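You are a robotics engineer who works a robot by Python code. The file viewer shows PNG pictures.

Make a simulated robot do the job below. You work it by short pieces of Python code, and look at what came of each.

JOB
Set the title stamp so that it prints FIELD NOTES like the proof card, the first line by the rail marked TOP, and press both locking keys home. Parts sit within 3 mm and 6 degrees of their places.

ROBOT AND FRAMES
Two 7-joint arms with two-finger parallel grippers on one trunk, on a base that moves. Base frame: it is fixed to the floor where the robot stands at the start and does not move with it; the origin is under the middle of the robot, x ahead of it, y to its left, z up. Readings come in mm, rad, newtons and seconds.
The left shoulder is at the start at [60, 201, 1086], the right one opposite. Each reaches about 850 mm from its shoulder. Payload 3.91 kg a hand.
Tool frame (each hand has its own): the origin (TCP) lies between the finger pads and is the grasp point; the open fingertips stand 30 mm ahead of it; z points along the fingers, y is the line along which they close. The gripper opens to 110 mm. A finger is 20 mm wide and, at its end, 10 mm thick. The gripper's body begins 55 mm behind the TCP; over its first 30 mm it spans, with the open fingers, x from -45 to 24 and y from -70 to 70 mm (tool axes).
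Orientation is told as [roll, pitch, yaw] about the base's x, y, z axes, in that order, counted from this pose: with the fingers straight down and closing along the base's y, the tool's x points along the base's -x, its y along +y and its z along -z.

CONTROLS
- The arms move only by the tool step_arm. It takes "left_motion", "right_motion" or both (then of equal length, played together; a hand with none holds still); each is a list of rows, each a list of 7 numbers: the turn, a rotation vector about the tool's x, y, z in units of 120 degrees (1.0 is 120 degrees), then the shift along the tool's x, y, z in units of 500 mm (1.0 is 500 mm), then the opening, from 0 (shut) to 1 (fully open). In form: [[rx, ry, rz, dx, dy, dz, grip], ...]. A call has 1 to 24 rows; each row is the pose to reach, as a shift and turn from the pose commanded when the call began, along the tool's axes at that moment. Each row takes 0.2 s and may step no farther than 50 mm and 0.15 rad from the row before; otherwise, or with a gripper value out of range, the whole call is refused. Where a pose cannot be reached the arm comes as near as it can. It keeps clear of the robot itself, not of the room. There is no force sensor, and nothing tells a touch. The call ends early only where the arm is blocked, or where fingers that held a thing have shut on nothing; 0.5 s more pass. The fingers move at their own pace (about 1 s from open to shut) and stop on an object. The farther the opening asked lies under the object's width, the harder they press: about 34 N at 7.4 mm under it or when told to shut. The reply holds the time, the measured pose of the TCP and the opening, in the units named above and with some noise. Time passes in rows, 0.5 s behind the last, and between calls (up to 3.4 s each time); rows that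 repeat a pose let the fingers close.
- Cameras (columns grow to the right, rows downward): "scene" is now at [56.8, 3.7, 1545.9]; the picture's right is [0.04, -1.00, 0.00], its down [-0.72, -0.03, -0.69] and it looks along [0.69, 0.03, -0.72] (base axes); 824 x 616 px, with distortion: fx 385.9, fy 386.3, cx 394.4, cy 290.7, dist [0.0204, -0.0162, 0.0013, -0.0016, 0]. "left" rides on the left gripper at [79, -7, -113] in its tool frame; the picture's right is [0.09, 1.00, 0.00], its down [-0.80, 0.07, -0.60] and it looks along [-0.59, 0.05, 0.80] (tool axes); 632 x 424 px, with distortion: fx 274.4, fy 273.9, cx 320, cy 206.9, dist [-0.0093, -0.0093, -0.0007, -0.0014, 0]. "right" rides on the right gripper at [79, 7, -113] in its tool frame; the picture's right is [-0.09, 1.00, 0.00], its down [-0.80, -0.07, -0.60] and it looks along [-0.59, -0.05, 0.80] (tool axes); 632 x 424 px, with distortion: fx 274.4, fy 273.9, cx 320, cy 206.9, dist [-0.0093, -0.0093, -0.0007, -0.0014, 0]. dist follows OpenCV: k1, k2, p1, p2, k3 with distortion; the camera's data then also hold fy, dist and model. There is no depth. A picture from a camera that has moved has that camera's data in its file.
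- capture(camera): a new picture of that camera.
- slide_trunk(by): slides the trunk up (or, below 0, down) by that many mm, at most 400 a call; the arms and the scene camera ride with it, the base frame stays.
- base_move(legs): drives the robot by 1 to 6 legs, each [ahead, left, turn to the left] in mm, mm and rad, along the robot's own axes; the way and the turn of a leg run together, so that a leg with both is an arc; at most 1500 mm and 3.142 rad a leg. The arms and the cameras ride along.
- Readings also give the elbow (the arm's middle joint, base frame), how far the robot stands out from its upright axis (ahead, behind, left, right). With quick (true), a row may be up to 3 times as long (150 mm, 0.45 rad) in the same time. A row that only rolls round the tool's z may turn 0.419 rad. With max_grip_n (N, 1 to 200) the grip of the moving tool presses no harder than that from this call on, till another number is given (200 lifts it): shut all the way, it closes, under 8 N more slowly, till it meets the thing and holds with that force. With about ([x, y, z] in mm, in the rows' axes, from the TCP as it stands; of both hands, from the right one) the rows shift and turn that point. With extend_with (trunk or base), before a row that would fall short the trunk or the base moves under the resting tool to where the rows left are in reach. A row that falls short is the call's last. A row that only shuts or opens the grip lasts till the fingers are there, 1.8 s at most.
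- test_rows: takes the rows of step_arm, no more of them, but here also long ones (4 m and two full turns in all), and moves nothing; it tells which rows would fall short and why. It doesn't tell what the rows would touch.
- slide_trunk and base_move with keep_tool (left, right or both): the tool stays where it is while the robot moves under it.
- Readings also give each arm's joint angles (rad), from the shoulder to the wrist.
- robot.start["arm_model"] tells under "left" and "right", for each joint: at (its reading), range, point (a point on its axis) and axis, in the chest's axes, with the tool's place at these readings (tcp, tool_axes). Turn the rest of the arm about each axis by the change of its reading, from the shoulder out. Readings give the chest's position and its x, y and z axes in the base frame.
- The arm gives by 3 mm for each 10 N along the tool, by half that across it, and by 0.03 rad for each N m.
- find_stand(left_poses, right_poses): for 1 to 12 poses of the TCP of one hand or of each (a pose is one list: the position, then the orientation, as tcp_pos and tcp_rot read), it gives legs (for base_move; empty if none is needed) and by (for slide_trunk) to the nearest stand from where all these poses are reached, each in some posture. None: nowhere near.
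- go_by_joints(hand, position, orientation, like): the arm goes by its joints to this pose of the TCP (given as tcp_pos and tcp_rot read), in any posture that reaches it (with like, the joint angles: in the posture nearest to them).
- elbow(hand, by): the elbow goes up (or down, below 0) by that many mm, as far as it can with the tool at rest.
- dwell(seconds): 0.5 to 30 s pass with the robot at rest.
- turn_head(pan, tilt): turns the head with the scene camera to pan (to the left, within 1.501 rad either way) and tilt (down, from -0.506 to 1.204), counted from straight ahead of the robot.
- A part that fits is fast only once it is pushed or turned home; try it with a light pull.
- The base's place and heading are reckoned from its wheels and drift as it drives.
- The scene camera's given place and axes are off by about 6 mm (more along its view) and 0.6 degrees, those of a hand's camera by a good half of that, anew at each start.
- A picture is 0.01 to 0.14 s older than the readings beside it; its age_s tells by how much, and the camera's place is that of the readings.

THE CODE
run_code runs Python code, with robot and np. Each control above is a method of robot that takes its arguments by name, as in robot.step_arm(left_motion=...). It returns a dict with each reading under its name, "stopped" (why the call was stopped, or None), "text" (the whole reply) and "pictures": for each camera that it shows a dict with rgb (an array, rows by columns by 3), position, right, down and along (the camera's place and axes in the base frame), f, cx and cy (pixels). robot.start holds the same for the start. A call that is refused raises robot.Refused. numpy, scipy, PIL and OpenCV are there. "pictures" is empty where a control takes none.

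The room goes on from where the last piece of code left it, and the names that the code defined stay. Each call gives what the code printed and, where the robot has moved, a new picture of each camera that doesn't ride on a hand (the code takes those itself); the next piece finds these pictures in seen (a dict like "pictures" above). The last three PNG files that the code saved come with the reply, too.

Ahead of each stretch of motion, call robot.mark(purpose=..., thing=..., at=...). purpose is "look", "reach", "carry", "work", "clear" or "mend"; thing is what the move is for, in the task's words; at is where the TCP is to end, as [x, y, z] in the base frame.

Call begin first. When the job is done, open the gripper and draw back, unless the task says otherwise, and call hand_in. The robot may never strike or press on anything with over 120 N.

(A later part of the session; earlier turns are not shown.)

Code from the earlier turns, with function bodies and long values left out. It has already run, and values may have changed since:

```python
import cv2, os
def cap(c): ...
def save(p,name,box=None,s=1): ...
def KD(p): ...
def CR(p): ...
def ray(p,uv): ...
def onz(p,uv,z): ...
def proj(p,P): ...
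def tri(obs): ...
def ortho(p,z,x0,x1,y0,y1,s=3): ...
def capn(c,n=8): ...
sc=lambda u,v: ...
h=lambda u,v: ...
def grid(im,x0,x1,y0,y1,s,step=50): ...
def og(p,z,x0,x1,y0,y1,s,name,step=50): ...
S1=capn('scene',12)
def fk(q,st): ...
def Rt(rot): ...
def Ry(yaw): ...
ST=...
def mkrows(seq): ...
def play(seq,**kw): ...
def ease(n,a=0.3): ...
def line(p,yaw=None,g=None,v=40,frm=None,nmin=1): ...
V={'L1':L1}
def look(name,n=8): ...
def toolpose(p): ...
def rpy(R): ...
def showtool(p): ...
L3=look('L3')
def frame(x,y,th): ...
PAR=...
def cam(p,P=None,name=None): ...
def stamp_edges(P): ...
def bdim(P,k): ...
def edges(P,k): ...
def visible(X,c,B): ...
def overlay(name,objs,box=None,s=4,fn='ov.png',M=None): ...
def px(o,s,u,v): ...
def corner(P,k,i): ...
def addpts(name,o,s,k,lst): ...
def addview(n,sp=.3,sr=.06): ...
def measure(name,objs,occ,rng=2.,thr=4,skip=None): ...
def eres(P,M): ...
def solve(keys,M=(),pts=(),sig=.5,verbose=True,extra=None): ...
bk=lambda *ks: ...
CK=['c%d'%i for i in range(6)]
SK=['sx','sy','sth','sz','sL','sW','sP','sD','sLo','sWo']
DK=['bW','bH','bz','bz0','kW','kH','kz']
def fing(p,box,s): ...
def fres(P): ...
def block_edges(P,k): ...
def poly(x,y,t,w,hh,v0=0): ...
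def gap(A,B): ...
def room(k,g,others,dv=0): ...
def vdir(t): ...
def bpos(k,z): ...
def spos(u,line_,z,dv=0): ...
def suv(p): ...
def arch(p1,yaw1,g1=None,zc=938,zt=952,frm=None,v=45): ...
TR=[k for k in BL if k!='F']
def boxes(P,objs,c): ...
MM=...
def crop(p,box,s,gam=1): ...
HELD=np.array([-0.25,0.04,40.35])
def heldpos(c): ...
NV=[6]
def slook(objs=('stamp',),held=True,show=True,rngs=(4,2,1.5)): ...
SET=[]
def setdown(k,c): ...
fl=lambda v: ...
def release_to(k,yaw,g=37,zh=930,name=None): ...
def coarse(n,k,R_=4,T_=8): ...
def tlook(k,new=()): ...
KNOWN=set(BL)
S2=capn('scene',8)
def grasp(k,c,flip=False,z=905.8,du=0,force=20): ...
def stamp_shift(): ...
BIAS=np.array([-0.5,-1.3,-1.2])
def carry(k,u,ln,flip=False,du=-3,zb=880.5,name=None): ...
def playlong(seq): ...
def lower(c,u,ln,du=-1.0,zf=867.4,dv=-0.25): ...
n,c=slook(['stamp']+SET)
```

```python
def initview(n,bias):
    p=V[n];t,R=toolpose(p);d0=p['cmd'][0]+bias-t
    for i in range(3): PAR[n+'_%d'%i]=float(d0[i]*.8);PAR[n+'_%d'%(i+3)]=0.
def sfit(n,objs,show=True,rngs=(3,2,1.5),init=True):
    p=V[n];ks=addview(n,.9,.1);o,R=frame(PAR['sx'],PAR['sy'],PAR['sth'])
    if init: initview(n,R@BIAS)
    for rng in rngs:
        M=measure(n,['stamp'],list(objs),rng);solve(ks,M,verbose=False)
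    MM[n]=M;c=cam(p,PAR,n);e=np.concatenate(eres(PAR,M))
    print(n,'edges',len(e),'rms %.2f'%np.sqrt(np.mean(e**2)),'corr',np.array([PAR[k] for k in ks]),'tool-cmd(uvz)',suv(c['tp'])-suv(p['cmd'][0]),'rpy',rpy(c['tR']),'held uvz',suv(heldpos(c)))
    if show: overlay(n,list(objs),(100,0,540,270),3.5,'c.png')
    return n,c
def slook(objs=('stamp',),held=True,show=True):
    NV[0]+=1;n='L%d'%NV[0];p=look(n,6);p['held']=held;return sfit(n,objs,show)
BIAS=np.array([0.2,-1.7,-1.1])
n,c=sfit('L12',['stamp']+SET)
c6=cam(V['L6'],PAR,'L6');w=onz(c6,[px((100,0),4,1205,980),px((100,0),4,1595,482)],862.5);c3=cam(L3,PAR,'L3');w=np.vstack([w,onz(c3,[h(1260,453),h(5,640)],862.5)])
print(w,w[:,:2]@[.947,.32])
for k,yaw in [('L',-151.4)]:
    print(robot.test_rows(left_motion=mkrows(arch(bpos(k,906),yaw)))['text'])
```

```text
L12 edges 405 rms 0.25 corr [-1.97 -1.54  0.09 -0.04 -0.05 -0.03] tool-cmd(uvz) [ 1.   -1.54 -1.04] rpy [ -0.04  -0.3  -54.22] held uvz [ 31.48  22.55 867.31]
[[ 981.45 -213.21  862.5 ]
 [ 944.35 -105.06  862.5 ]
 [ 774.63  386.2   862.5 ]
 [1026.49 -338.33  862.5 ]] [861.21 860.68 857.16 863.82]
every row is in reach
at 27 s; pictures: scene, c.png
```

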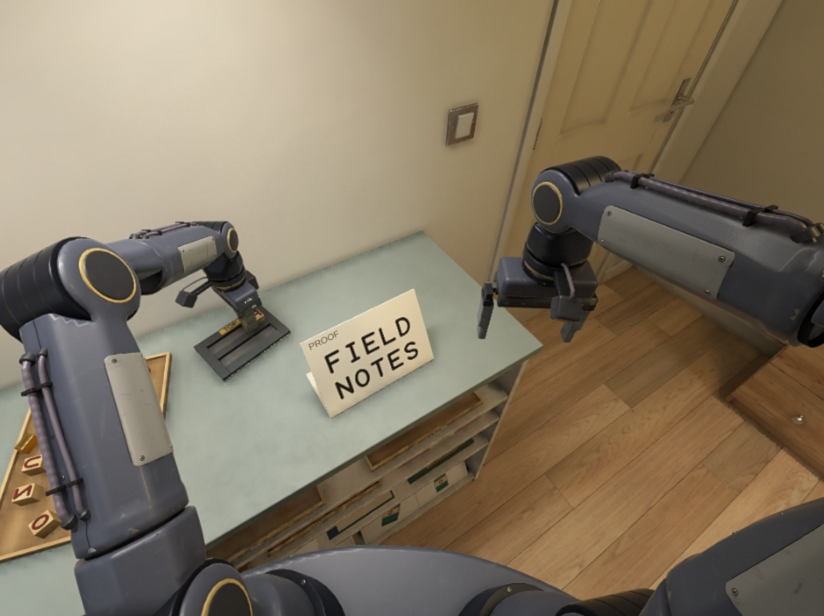

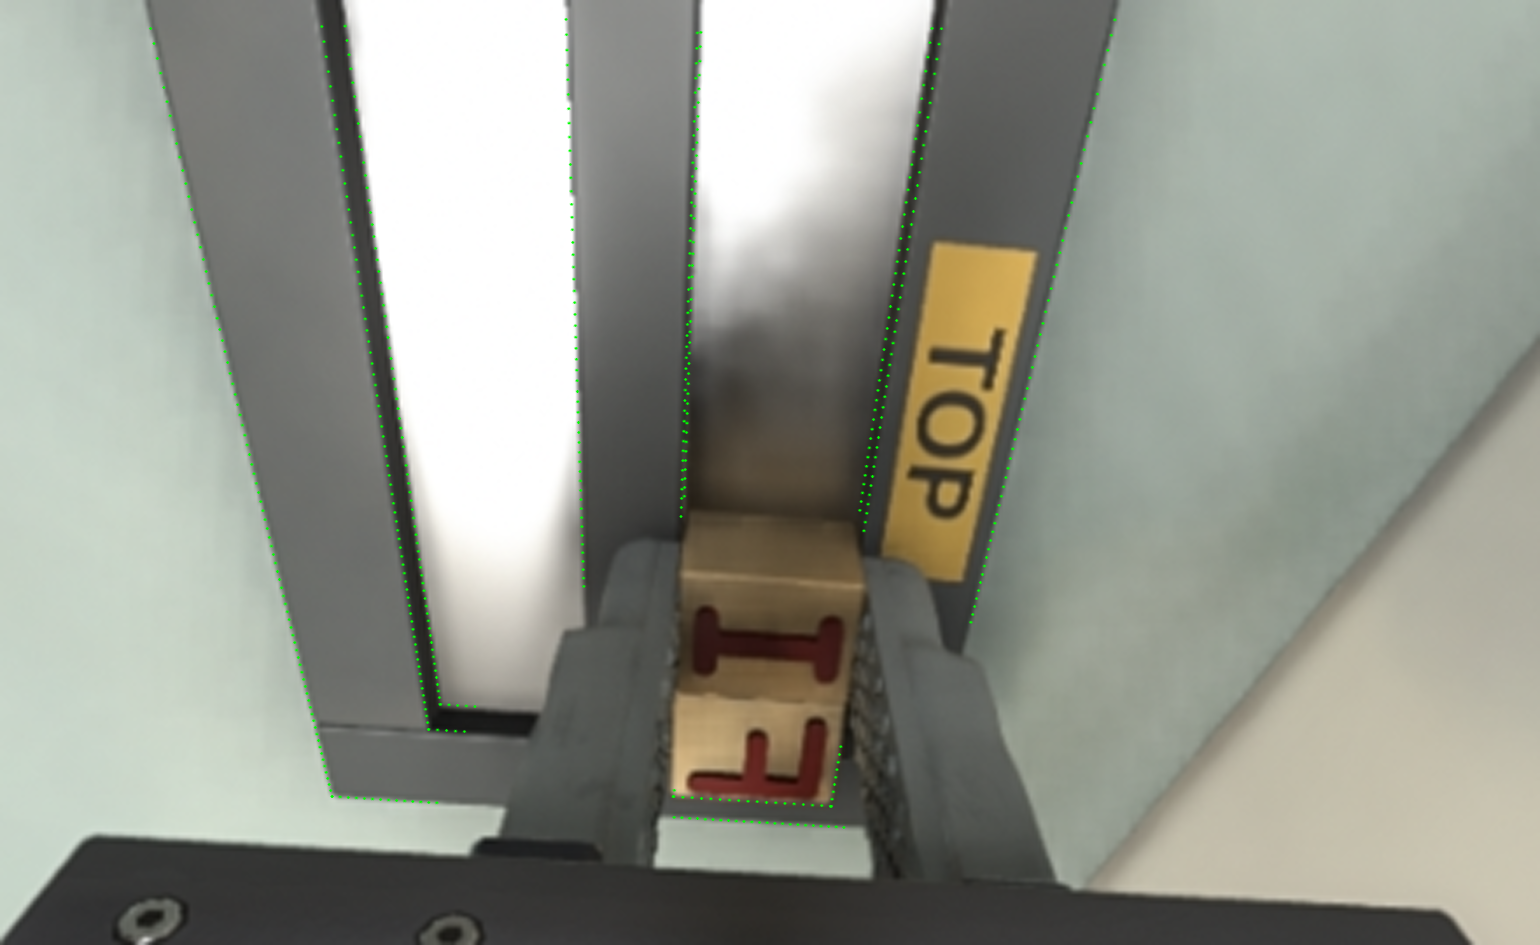

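```python
def release_to(k,yaw,g=36,zh=932,name=None):
    p=ST['p'];y=ST['yaw']
    robot.mark(purpose='clear',thing='part just set',at=fl(np.r_[p[:2],944]))
    play([(p,y,36)]+[(np.r_[p[:2],z],y,36) for z in (p[2]+12,944)])
    robot.mark(purpose='reach',thing=name or 'letter block '+k[0],at=fl(bpos(k,906)))
    playlong(arch(bpos(k,zh),yaw,g))
def tlook(k,new=(),redo=None):
    if redo: n=redo;p=V[n]
    else: NV[0]+=1;n='L%d'%NV[0];p=look(n,6)
    ks=addview(n,.9,.1);initview(n,np.array([-.5,0,-.3]))
    new=[j for j in new if coarse(n,j)];fit=sorted(set(new)|{k})
    for rng in (3,2,1.5):
        M=[m for m in measure(n,[j for j in TR if j in KNOWN or j in fit],TR,rng) if len(m[2])>12];solve(ks+bk(*fit),M,verbose=False)
    KNOWN.update(m[1] for m in M if len(m[2])>35);MM[n]=M;c=cam(p,PAR,n)
    print(n,' '.join('%s:%d:%.2f'%(m[1],len(e),np.sqrt(np.mean(e**2))) for m,e in zip(M,eres(PAR,M))),'corr',np.array([PAR[j] for j in ks]),'tool-cmd',c['tp']-ST['p'],'rpy',rpy(c['tR']))
    print({j:np.array([PAR[j+s] for s in 'xyt']) for j in fit},'room',room(k,ST['g'],TR))
    overlay(n,TR,(70,0,570,270),3,'c.png');return n,c
setdown('I',c)
release_to('E2',-1)
n,c=tlook('E2',['D','T'])
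```

```text
t 28.0 n 3 cmd [ 865.5  -175.26  944.  ] -54.3 | meas [862.9, -176.2, 944.8] [  0.06  -0.17 -54.37] open 36.3 q [0.248, 0.82, 0.037, 1.133, -0.403, 1.134, -0.754]  
t 30.9 n 13 cmd [588.28  32.08 932.  ] -1 | meas [586.4, 31.3, 932.8] [-0.23  0.   -1.03] open 36.3 q [0.628, 0.215, -0.291, 1.995, -0.239, 0.677, -0.499]  
L13 K2:25:0.49 D:34:0.35 Z:87:0.28 E2:63:0.47 O:107:0.27 S:81:0.39 corr [ 2.02  0.6   0.38 -0.03 -0.09  0.  ] tool-cmd [0.36 0.07 0.47] rpy [-0.23 -0.1  -0.98]
{'D': array([629.36,  52.43, -19.75]), 'E2': array([588.7 ,  32.09, -90.45])} room [(21.0, 'S'), (13.9, 'D')]
at 31 s; pictures: scene, c.png
```

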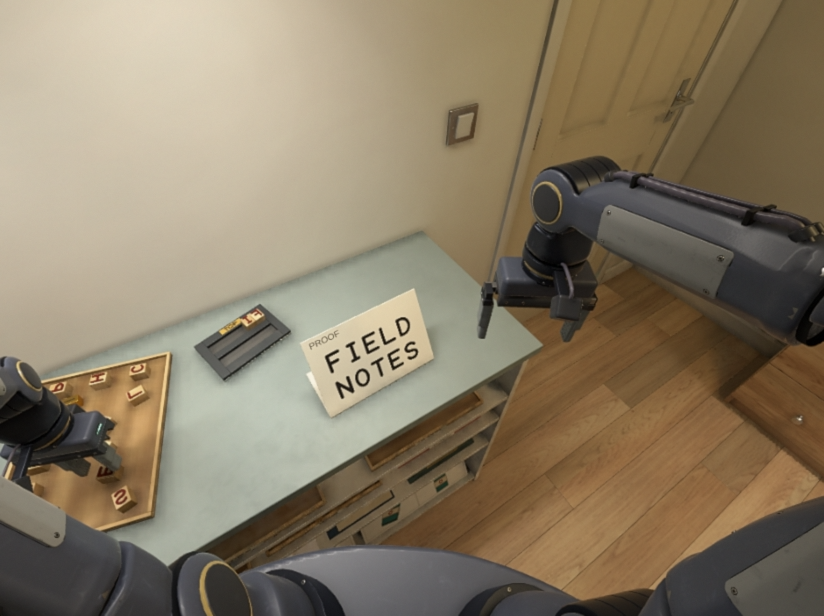

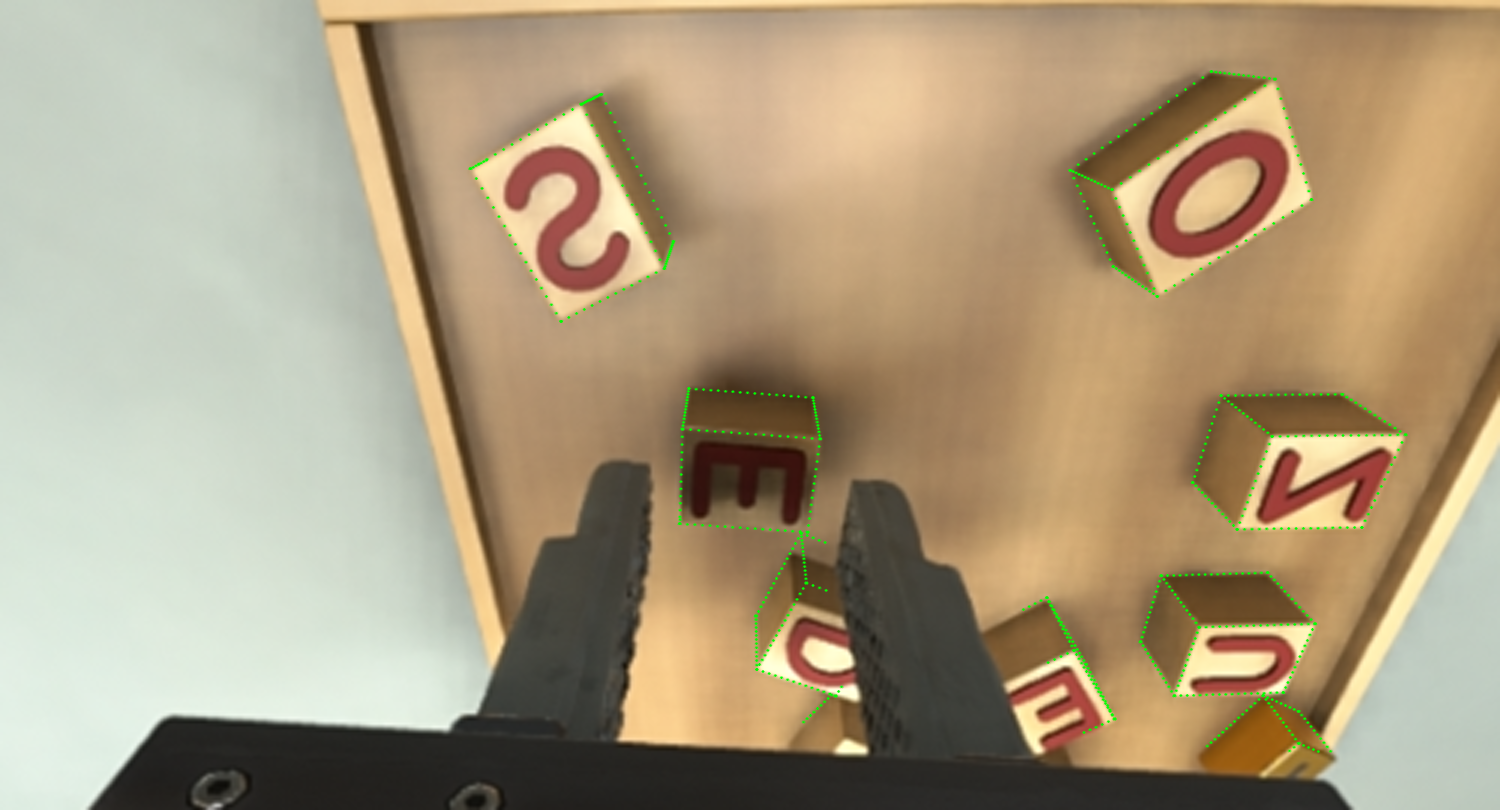

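```python
PAR.update(Dx=631.,Dy=54.5,Dt=-110.);KNOWN.discard('D')
n,c=tlook('E2',['D'],redo='L13')
def face(n,k,s=8):
    c=cam(V[n],PAR,n);o,R=frame(PAR[k+'x'],PAR[k+'y'],PAR[k+'t']);U,W=np.meshgrid(np.linspace(14,-14,28*s),np.linspace(17,-17,34*s))
    uv=proj(c,np.c_[U.ravel(),W.ravel(),np.full(U.size,bdim(PAR,k)[3]+.6)]@R.T+o).reshape(U.shape+(2,)).astype(np.float32)
    return cv2.remap(c['rgb'],uv[...,0],uv[...,1],cv2.INTER_CUBIC)
fs=[face('L4','F'),face('L9','I'),face('L10','E2'),face('L4','L'),face('L13','D'),face('L5','N'),face('L10','O'),face('L3','E1'),face('L13','S'),face('L13','S')[::-1,::-1]]
save(np.vstack([np.hstack(fs[:5]),np.hstack(fs[5:])]),'a.png')
def arch(p1,yaw1,g1=None,zc=944,zt=972,frm=None,v=42):
    p0,y0,g0=frm or (ST['p'],ST['yaw'],ST['g']);p1=np.array(p1,float);g1=g0 if g1 is None else g1
    seq=[]
    if p0[2]<zc-1: seq=[(np.r_[p0[:2],p0[2]+(zc-p0[2])*f],y0,g0) for f in (.35,1)]
    za=max(p0[2],zc);zb=max(p1[2],zc);dy=abs(yaw1-y0)
    n=max(4,int(np.ceil(max(np.linalg.norm((p1-p0)[:2])/v/.75,dy/8.45/.9))))
    ay=min(.25,1-dy/8.45/n)
    for i,(s,sy) in enumerate(zip(ease(n,.25),ease(n,ay))):
        t=(i+1)/n;zl=za+(zb-za)*t
        seq.append((np.r_[p0[:2]+(p1-p0)[:2]*s,zl+max(0,zt-zl)*min(1,2.2*np.sin(np.pi*t))],y0+(yaw1-y0)*sy,g1))
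    if p1[2]<zb-1: seq+=[(np.r_[p1[:2],zb+(p1[2]-zb)*f],yaw1,g1) for f in (.6,1)]
    return seq
```

```text
L13 K2:25:0.49 D:39:0.30 Z:87:0.28 E2:63:0.47 O:107:0.27 S:81:0.39 corr [ 2.04  0.59  0.35 -0.02 -0.08  0.  ] tool-cmd [0.37 0.06 0.44] rpy [-0.22 -0.09 -0.98]
{'D': array([ 632.91,   54.25, -108.8 ]), 'E2': array([588.7 ,  32.08, -90.46])} room [(21.0, 'S'), (19.9, 'D')]
at 31 s; pictures: c.png, a.png
```

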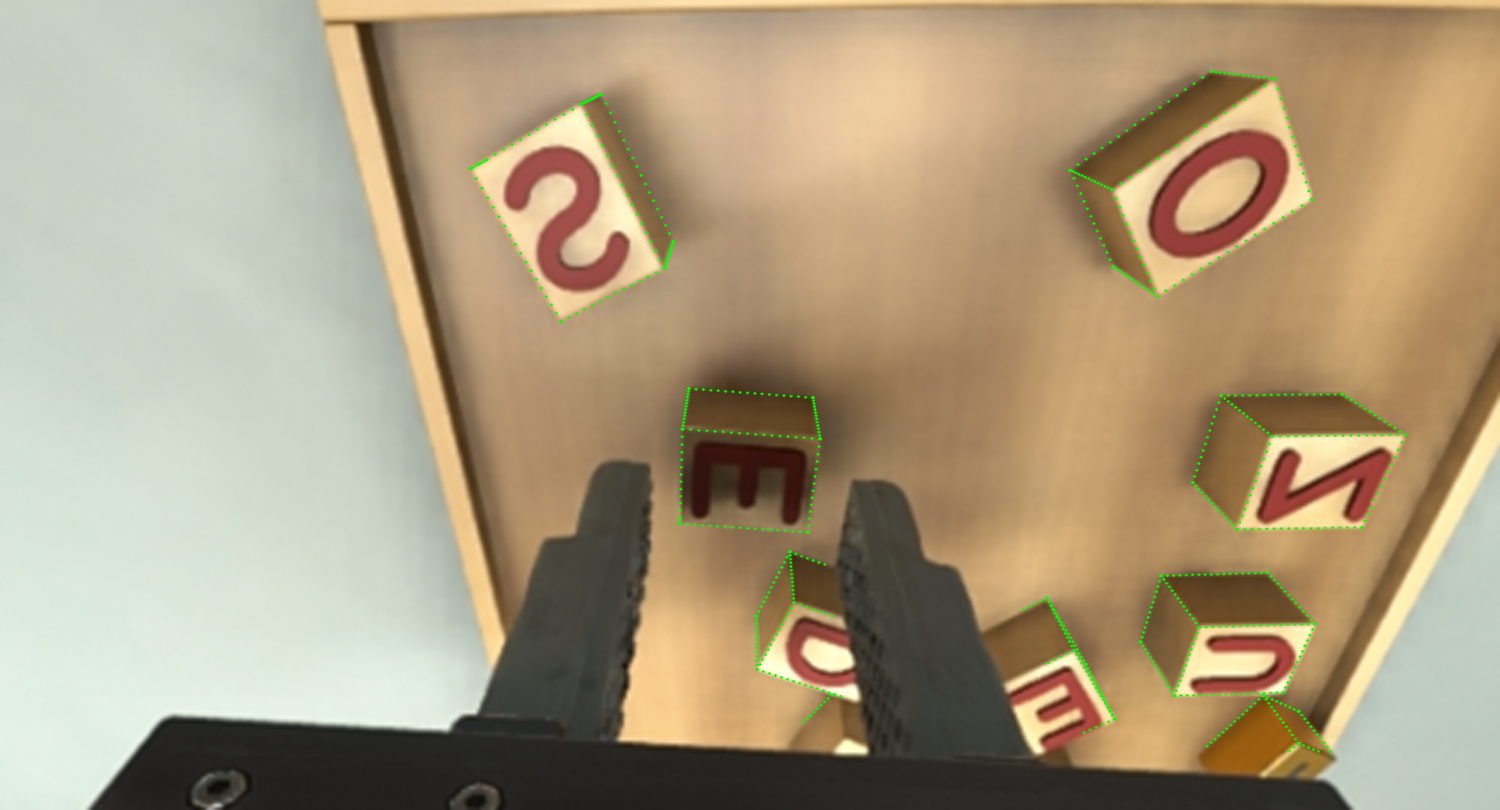

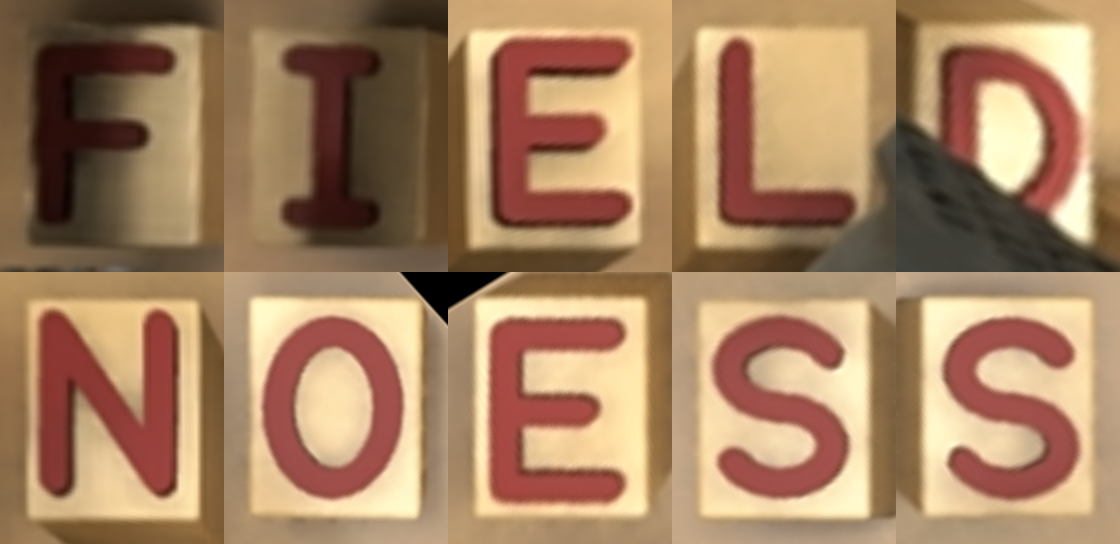

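```python
grasp('E2',c,flip=True)
n,c=carry('E2',9.0,1,flip=True,du=-3.3)
```

```text
t 33.0 n 4 cmd [588.43  32.04 905.58] -0.46 | meas [589.1, 30.8, 906.0] [ 0.06  0.17 -0.34] open 27.1 q [0.644, 0.288, -0.297, 2.004, -0.229, 0.593, -0.496]  
L14 D:24:0.33 Z:91:0.26 E2:40:0.61 O:129:0.34 S:98:0.40 held [ 1.    0.45 40.45] rpy [ 0.02  0.06 -0.44]
stamp shift [0 0] 0.86
t 37.9 n 22 cmd [ 850.25 -154.03  922.05] 125.7 | meas [849.4, -155.2, 922.2] [  0.    -0.17 125.54] open 27.1 q [0.017, 0.855, -0.485, 1.216, 0.033, 1.012, 2.103]  
L15 edges 344 rms 0.19 corr [-0.82 -1.44 -0.27  0.16  0.09 -0.01] tool-cmd(uvz) [ 0.6  -0.74 -1.08] rpy [ -0.03  -0.22 125.54] held uvz [  5.95  23.32 880.52]
at 38 s; pictures: scene, c.png
```

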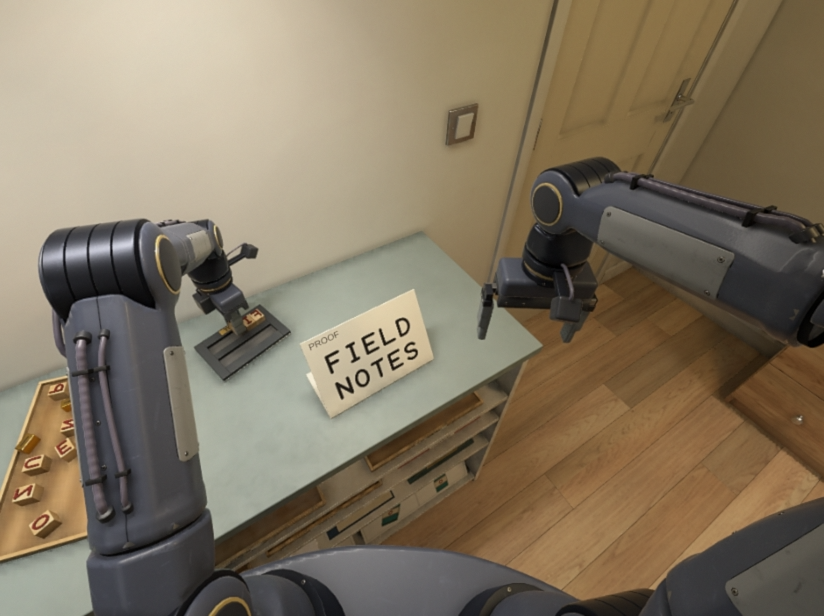

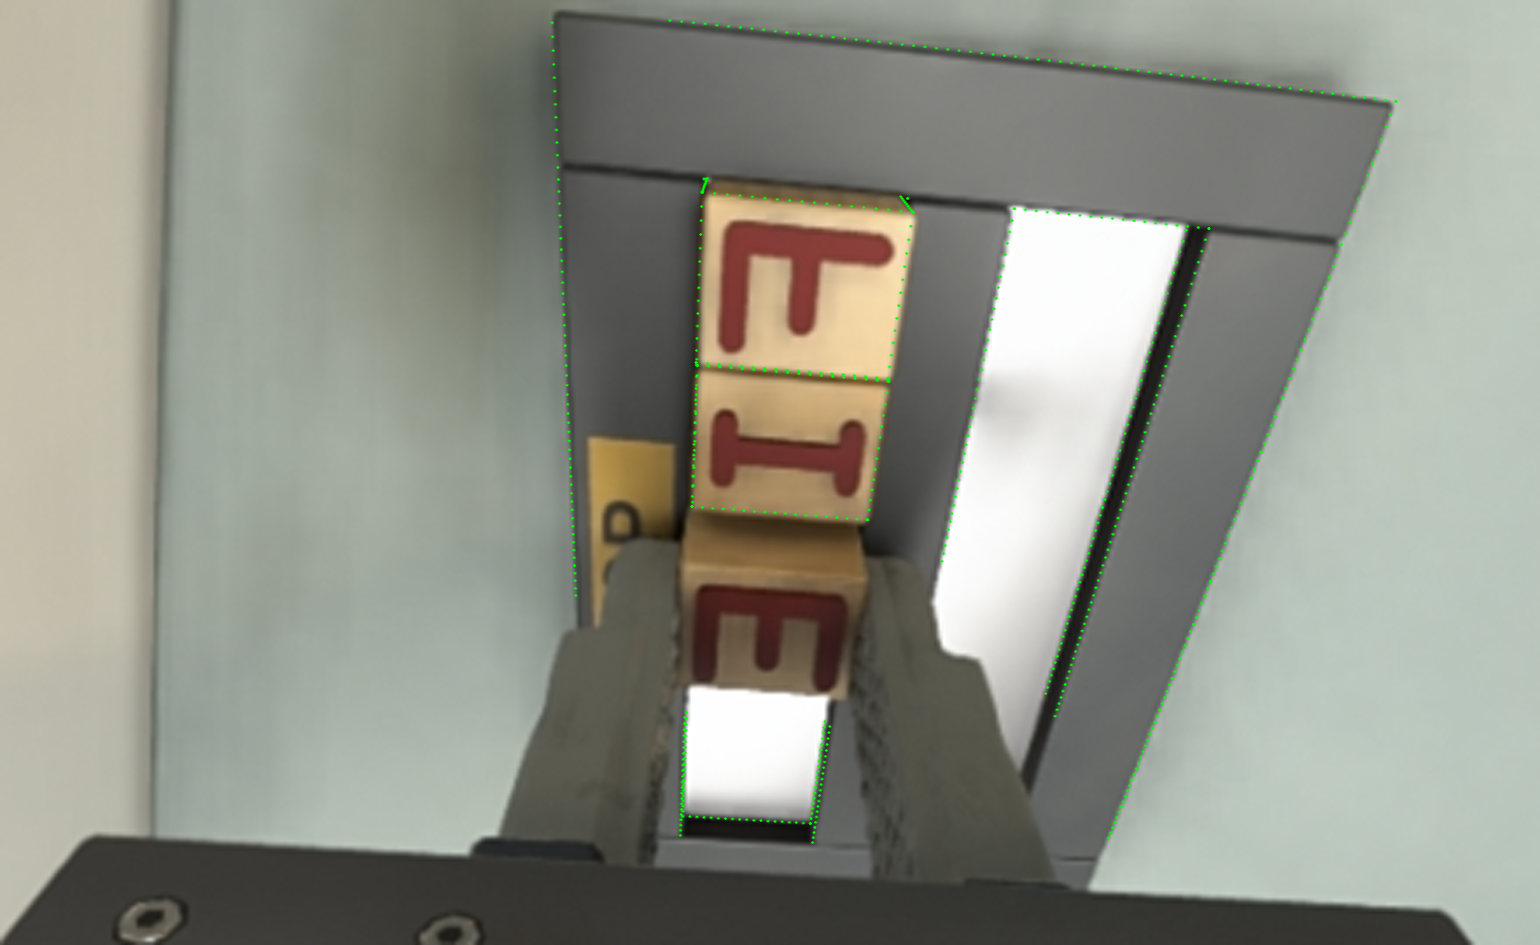

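```python
HELD[0]=1.2
play(lower(c,9.1,1,du=-1.1,dv=-0.1))
n,c=slook(['stamp']+SET)
```

```text
t 39.0 n 4 cmd [ 851.09 -157.06  908.94] 125.7 | meas [849.9, -157.3, 908.5] [  0.    -0.17 125.54] open 27.1 q [0.023, 0.878, -0.482, 1.22, 0.04, 0.986, 2.103]  
L16 edges 316 rms 0.18 corr [ 0.58 -0.21  0.04  0.08  0.04 -0.05] tool-cmd(uvz) [-0.27 -1.01 -0.92] rpy [  0.09  -0.2  125.5 ] held uvz [  8.24  21.88 867.56]
at 39 s; pictures: scene, c.png
```

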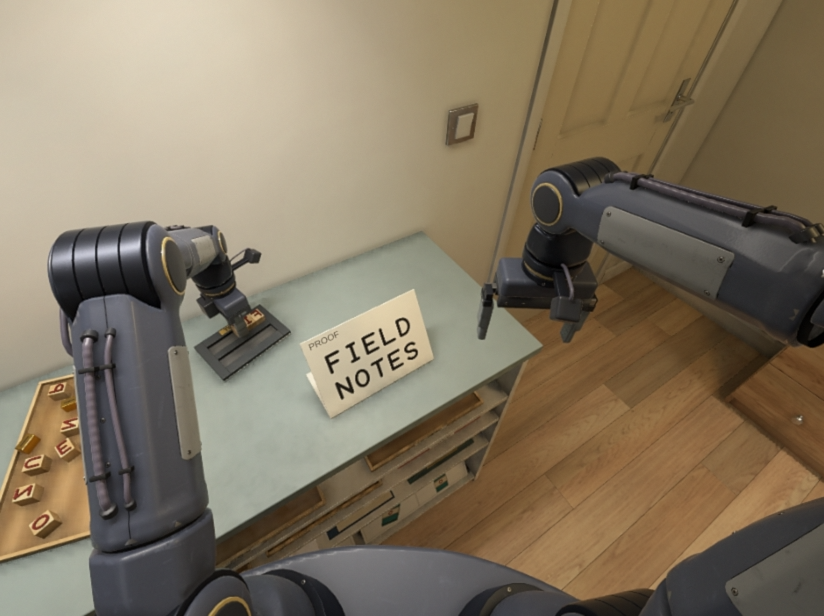

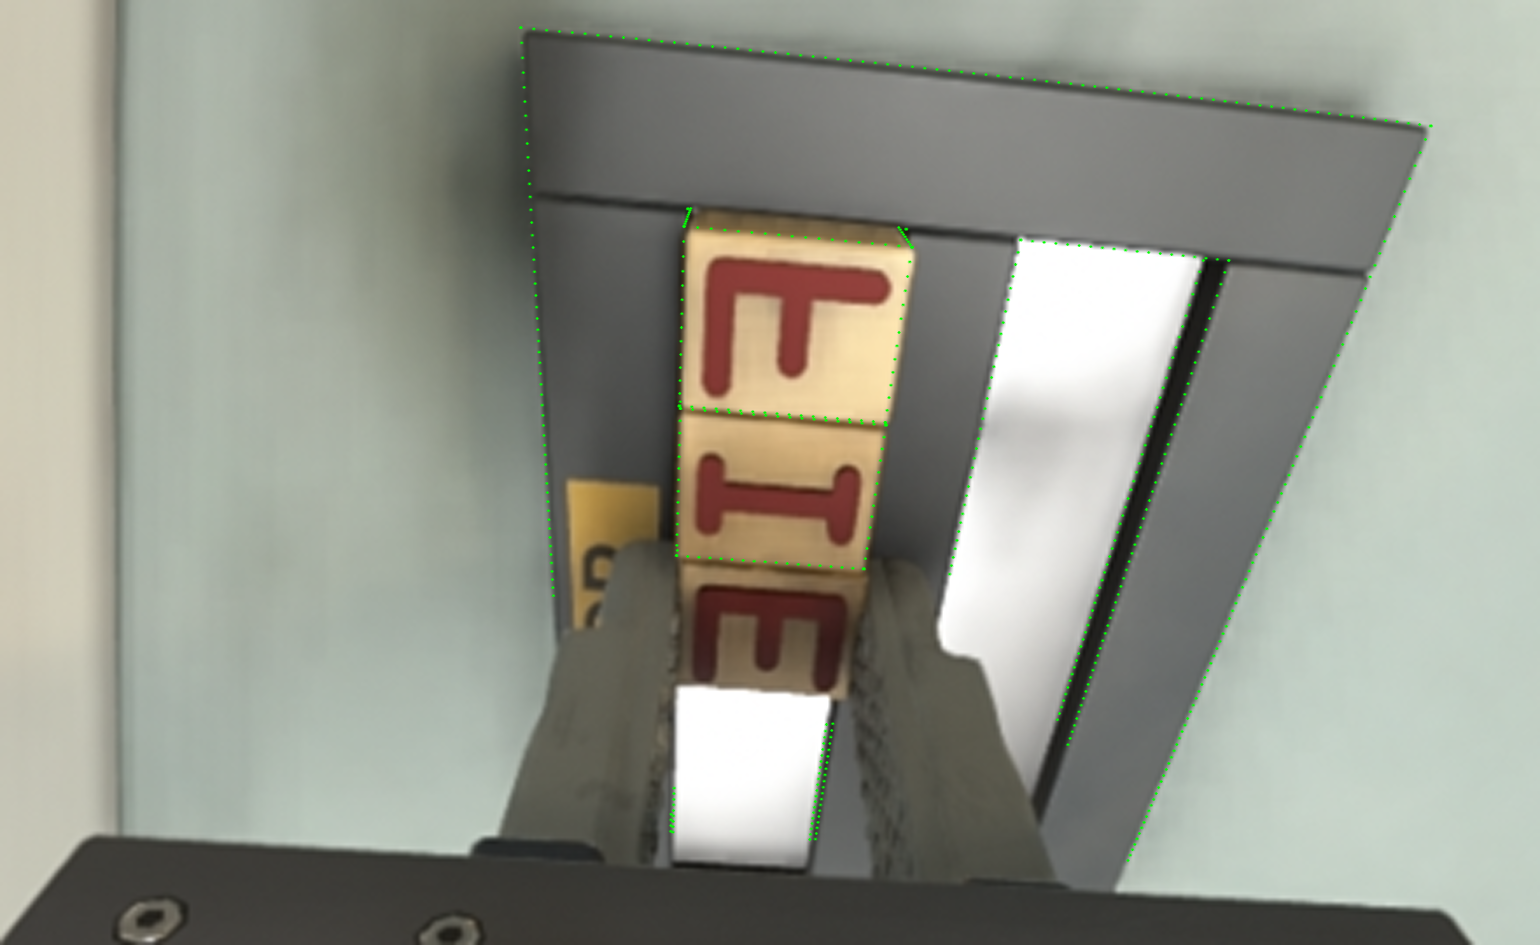

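```python
setdown('E2',c)
release_to('L',PAR['Lt']+90)
n,c=tlook('L',['T'])
```

```text
t 40.5 n 3 cmd [ 851.09 -157.06  944.  ] 125.7 | meas [849.8, -157.5, 944.0] [  0.    -0.17 125.54] open 36.0 q [-0.009, 0.82, -0.497, 1.21, 0.028, 1.058, 2.112]  
t 43.9 n 15 cmd [728.76  21.16 932.  ] 28.62 | meas [728.3, 21.8, 931.7] [-0.11  0.17 28.59] open 36.0 q [0.527, 0.503, -0.206, 1.552, -0.216, 0.88, 0.178]  
L17 L:69:0.39 T:72:0.17 N:67:0.28 E1:90:0.39 C:34:0.26 K1:27:0.33 K2:65:0.29 D:99:0.29 Z:21:0.71 corr [ 1.58  0.25  0.72  0.21  0.09 -0.02] tool-cmd [ 1.3   0.23 -0.89] rpy [ 0.16 -0.02 28.7 ]
{'L': array([728.94,  21.33, -61.38]), 'T': array([677.73,  66.1 , -25.42])} room [(25.7, 'C'), (22.2, 'T')]
at 44 s; pictures: scene, c.png
```

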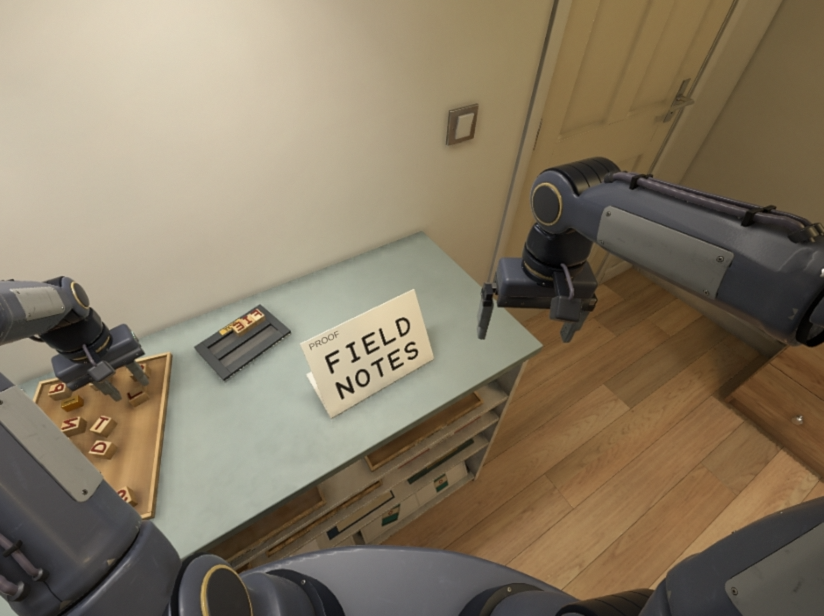

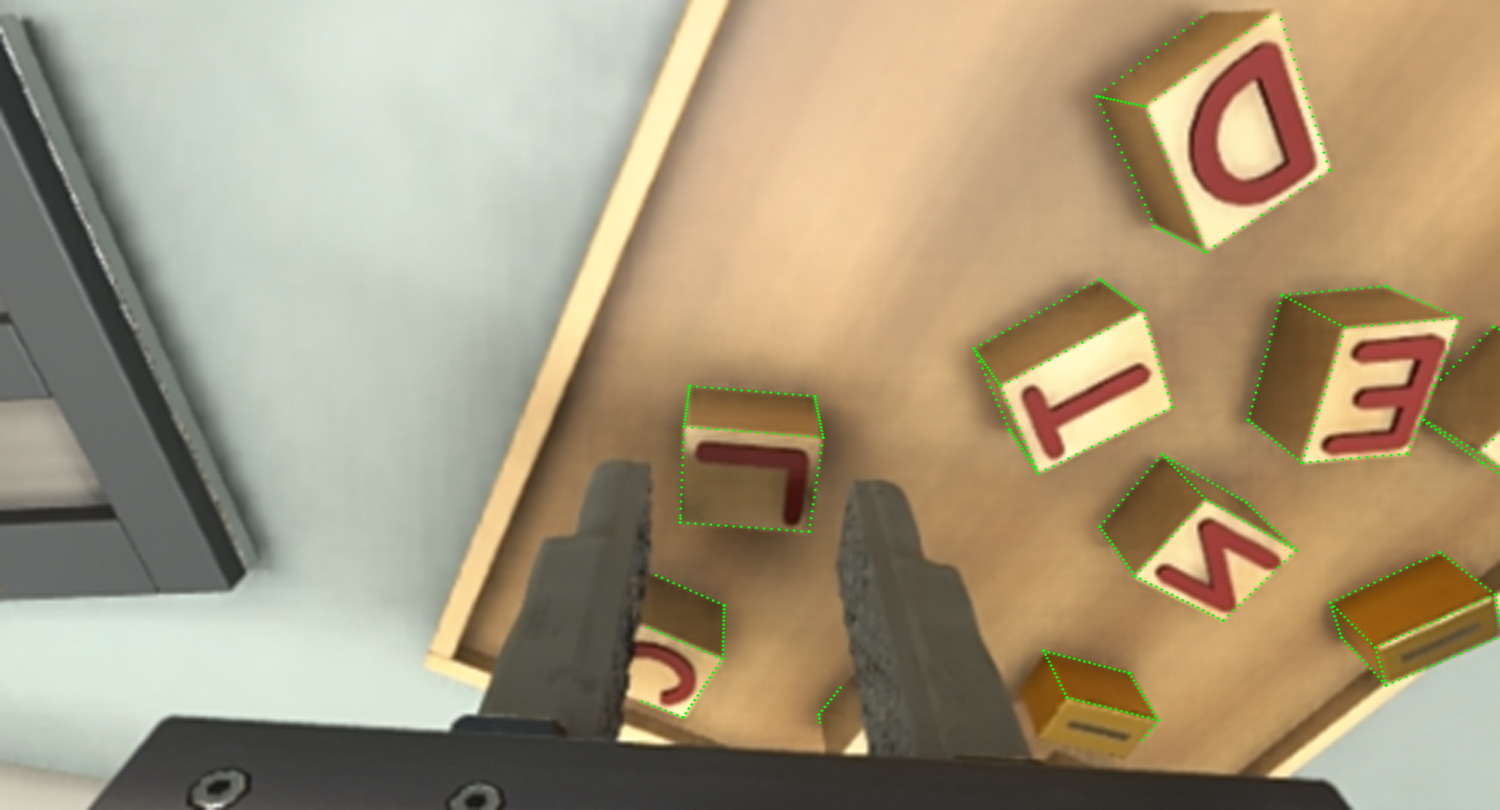

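```python
grasp('L',c,flip=True)
BIAS=np.array([0.3,-0.9,-1.0])
n,c=carry('L',-13.8,1,flip=True,du=-3)
```

```text
t 45.8 n 4 cmd [728.03  21.17 906.24] 28.62 | meas [727.1, 21.0, 907.9] [-0.11  0.23 28.65] open 27.0 q [0.546, 0.55, -0.208, 1.564, -0.211, 0.82, 0.175]  
L18 L:47:0.50 T:89:0.19 N:77:0.23 E1:90:0.33 K2:72:0.33 D:127:0.34 held [-1.1  -0.45 40.43] rpy [ 0.13  0.15 28.85]
stamp shift [0 0] 0.82
t 49.7 n 18 cmd [ 837.63 -137.85  921.93] 125.7 | meas [836.1, -139.2, 920.7] [ -0.17  -0.06 125.36] open 26.7 q [0.028, 0.813, -0.496, 1.285, 0.031, 0.976, 2.066]  
L19 edges 350 rms 0.20 corr [-0.77  0.44 -0.53  0.08 -0.   -0.01] tool-cmd(uvz) [-0.4  -1.85 -1.54] rpy [ -0.06  -0.16 125.33] held uvz [-17.61  21.44 879.96]
at 50 s; pictures: scene, c.png
```

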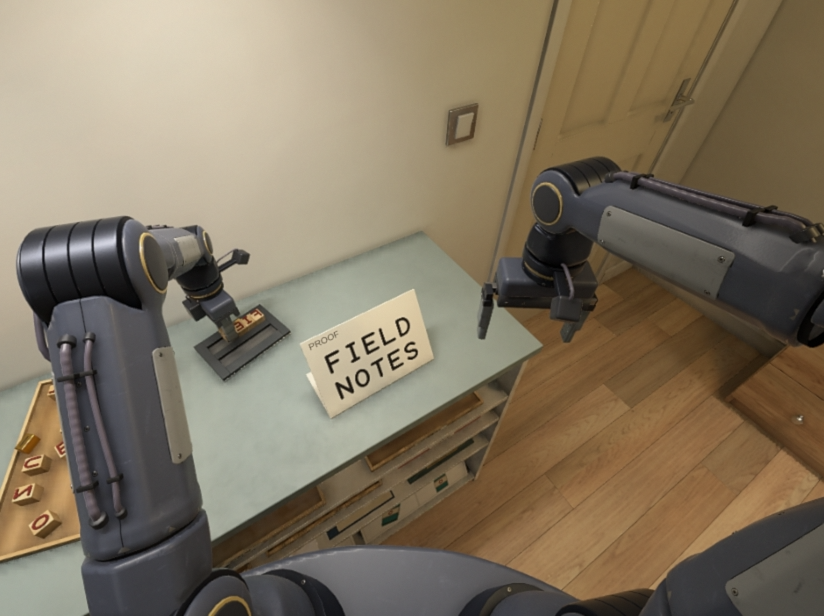

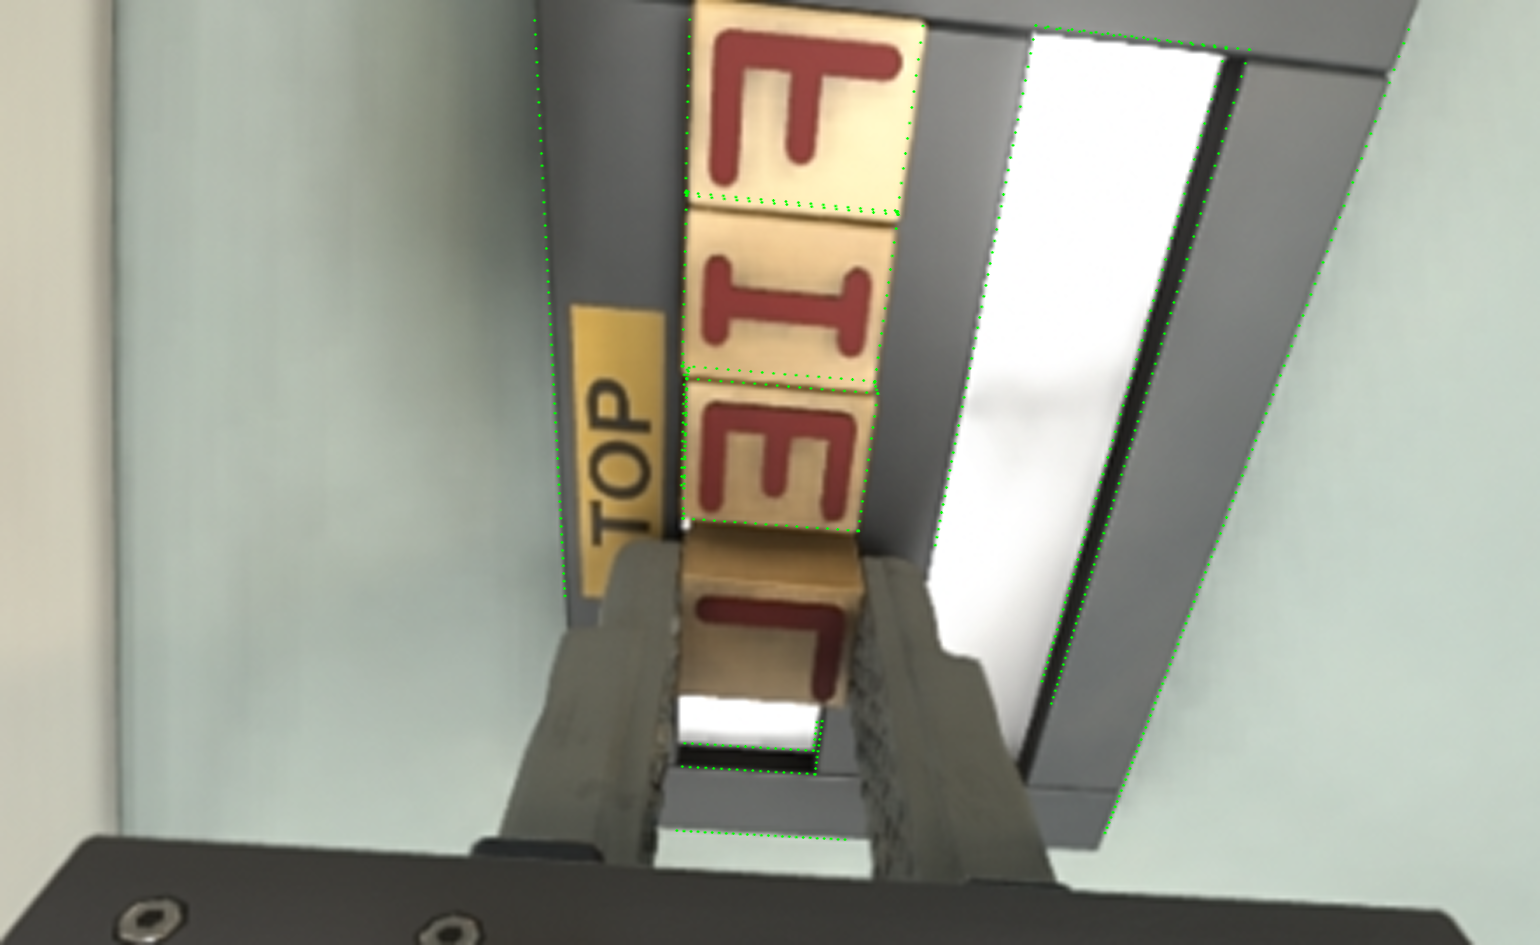

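```python
names=['L1','L2','L3','L4','L5','L6','L7','L8','L11','L12','L15','L16','L19']
for nn in names[5:]: MM[nn]=measure(nn,['stamp'],['stamp']+[k for k,f in zip(['Fs','Is','E2s'],[11,15,19]) if int(nn[1:])>=f],2.5)
vk=sum([addview(nn,.9,.1) for nn in names],[])
solve(CK+SK+DK+['fg','fw','kW0','kH0']+vk,sum([MM[nn] for nn in names],[]) if False else [m for nn in names for m in MM[nn] if m[1] not in ('T','L')],extra=fres,verbose=False)
print({k:round(PAR[k],2) for k in CK+SK+DK})
n,c=sfit('L19',['stamp']+SET,init=False)
def srect(n,z,s=8,u0=-85,u1=85,v0=-60,v1=60,c=None):
    c=c or cam(V[n],PAR,n);o,R=frame(PAR['sx'],PAR['sy'],PAR['sth']);U,W=np.meshgrid(np.arange(u0,u1,1/s),np.arange(v1,v0,-1/s))
    uv=proj(c,np.c_[U.ravel(),W.ravel(),np.full(U.size,z)]@R.T+o).reshape(U.shape+(2,)).astype(np.float32)
    return cv2.remap(c['rgb'],uv[...,0],uv[...,1],cv2.INTER_CUBIC)
def glyphs(n):
    zt=PAR['sz']-PAR['sD']+PAR['bz']-PAR['bz0'];im=srect(n,zt+.6).astype(float)
    m=((im[...,1]<.60*im[...,0])&(im[...,0]>25)&(im[...,2]>.8*im[...,1])).astype(np.uint8);k,lab,st,ce=cv2.connectedComponentsWithStats(m)
    out=[(round(-85+(x+w/2-.5)/8,2),round(60-(y+hh/2-.5)/8,2),w/8,hh/8) for x,y,w,hh,a in st[1:] if a>3000]
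    print(n,[tuple(float(v) for v in o) for o in sorted(out,key=lambda o:(o[1]<0,-o[0]))])
for nn in ['L15','L16','L19']: glyphs(nn)
```

```text
{'c0': -1.23, 'c1': -0.26, 'c2': 2.88, 'c3': -0.48, 'c4': 0.16, 'c5': 0.12, 'sx': 828.35, 'sy': -164.4, 'sth': 35.72, 'sz': 875.59, 'sL': 128.47, 'sW': 29.35, 'sP': 44.83, 'sD': 8.51, 'sLo': 164.06, 'sWo': 115.24, 'bW': 21.62, 'bH': 27.58, 'bz': 887.75, 'bz0': 865.6, 'kW': 14.96, 'kH': 27.39, 'kz': 885.18}
L19 edges 376 rms 0.19 corr [-0.29  0.33 -0.21  0.03 -0.04  0.01] tool-cmd(uvz) [-0.04 -1.52 -1.22] rpy [ -0.06  -0.09 125.35] held uvz [-17.33  21.53 880.28]
L15 [(52.94, 22.31, 16.0, 22.0), (30.06, 22.38, 10.25, 21.875), (-2.94, 22.62, 18.0, 25.125)]
L16 [(52.94, 22.31, 16.25, 22.25), (30.19, 22.5, 10.5, 21.875), (7.06, 21.88, 16.25, 22.875)]
L19 [(52.44, 22.38, 16.0, 22.375), (29.81, 22.38, 10.5, 22.375), (7.56, 21.94, 15.75, 21.75), (-25.94, 20.44, 18.0, 24.25)]
at 50 s; pictures: c.png
```

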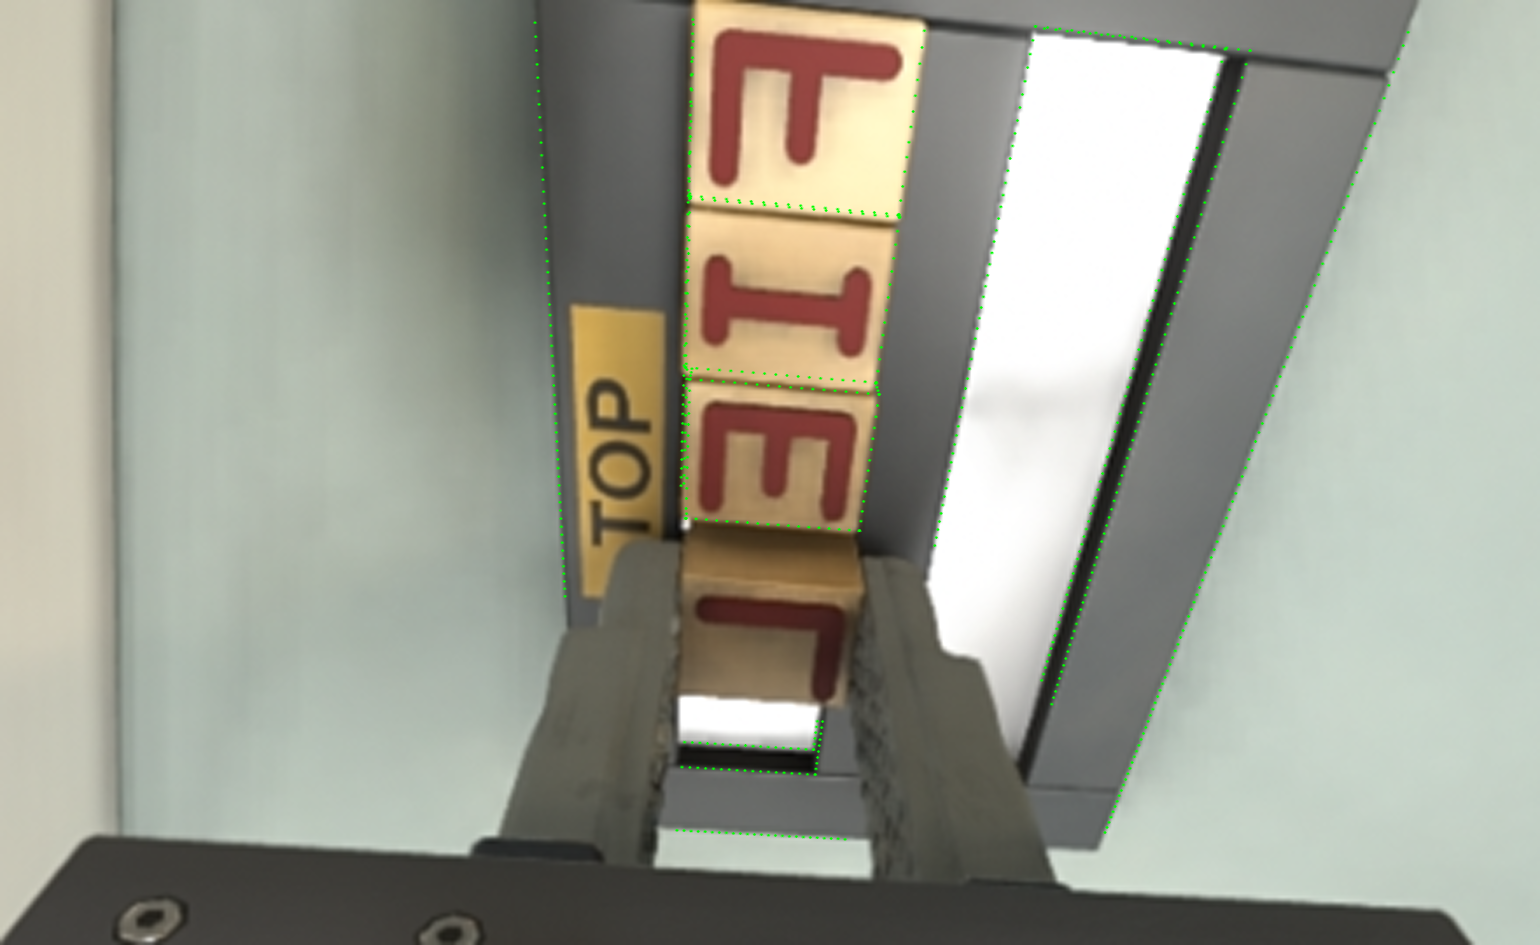

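```python
PAR['sD']=8.1
play(lower(c,-14.0,1,du=-1.6,dv=-0.15))
n,c=slook(['stamp']+SET);glyphs(n)
```

```text
t 50.8 n 4 cmd [ 840.18 -140.12  909.05] 125.7 | meas [839.1, -140.0, 909.0] [ -0.17  -0.06 125.36] open 26.7 q [0.038, 0.84, -0.492, 1.279, 0.038, 0.953, 2.066]  
L20 edges 358 rms 0.18 corr [-0.73 -0.12 -0.46 -0.02  0.08  0.08] tool-cmd(uvz) [-1.1  -1.87 -0.35] rpy [ -0.12   0.05 125.41] held uvz [-14.97  21.96 868.27]
L20 [(52.5, 22.38, 16.125, 22.375), (29.88, 22.44, 10.625, 22.0), (7.62, 21.94, 15.875, 21.75), (-16.0, 21.5, 16.375, 22.125)]
at 51 s; pictures: scene, c.png
```

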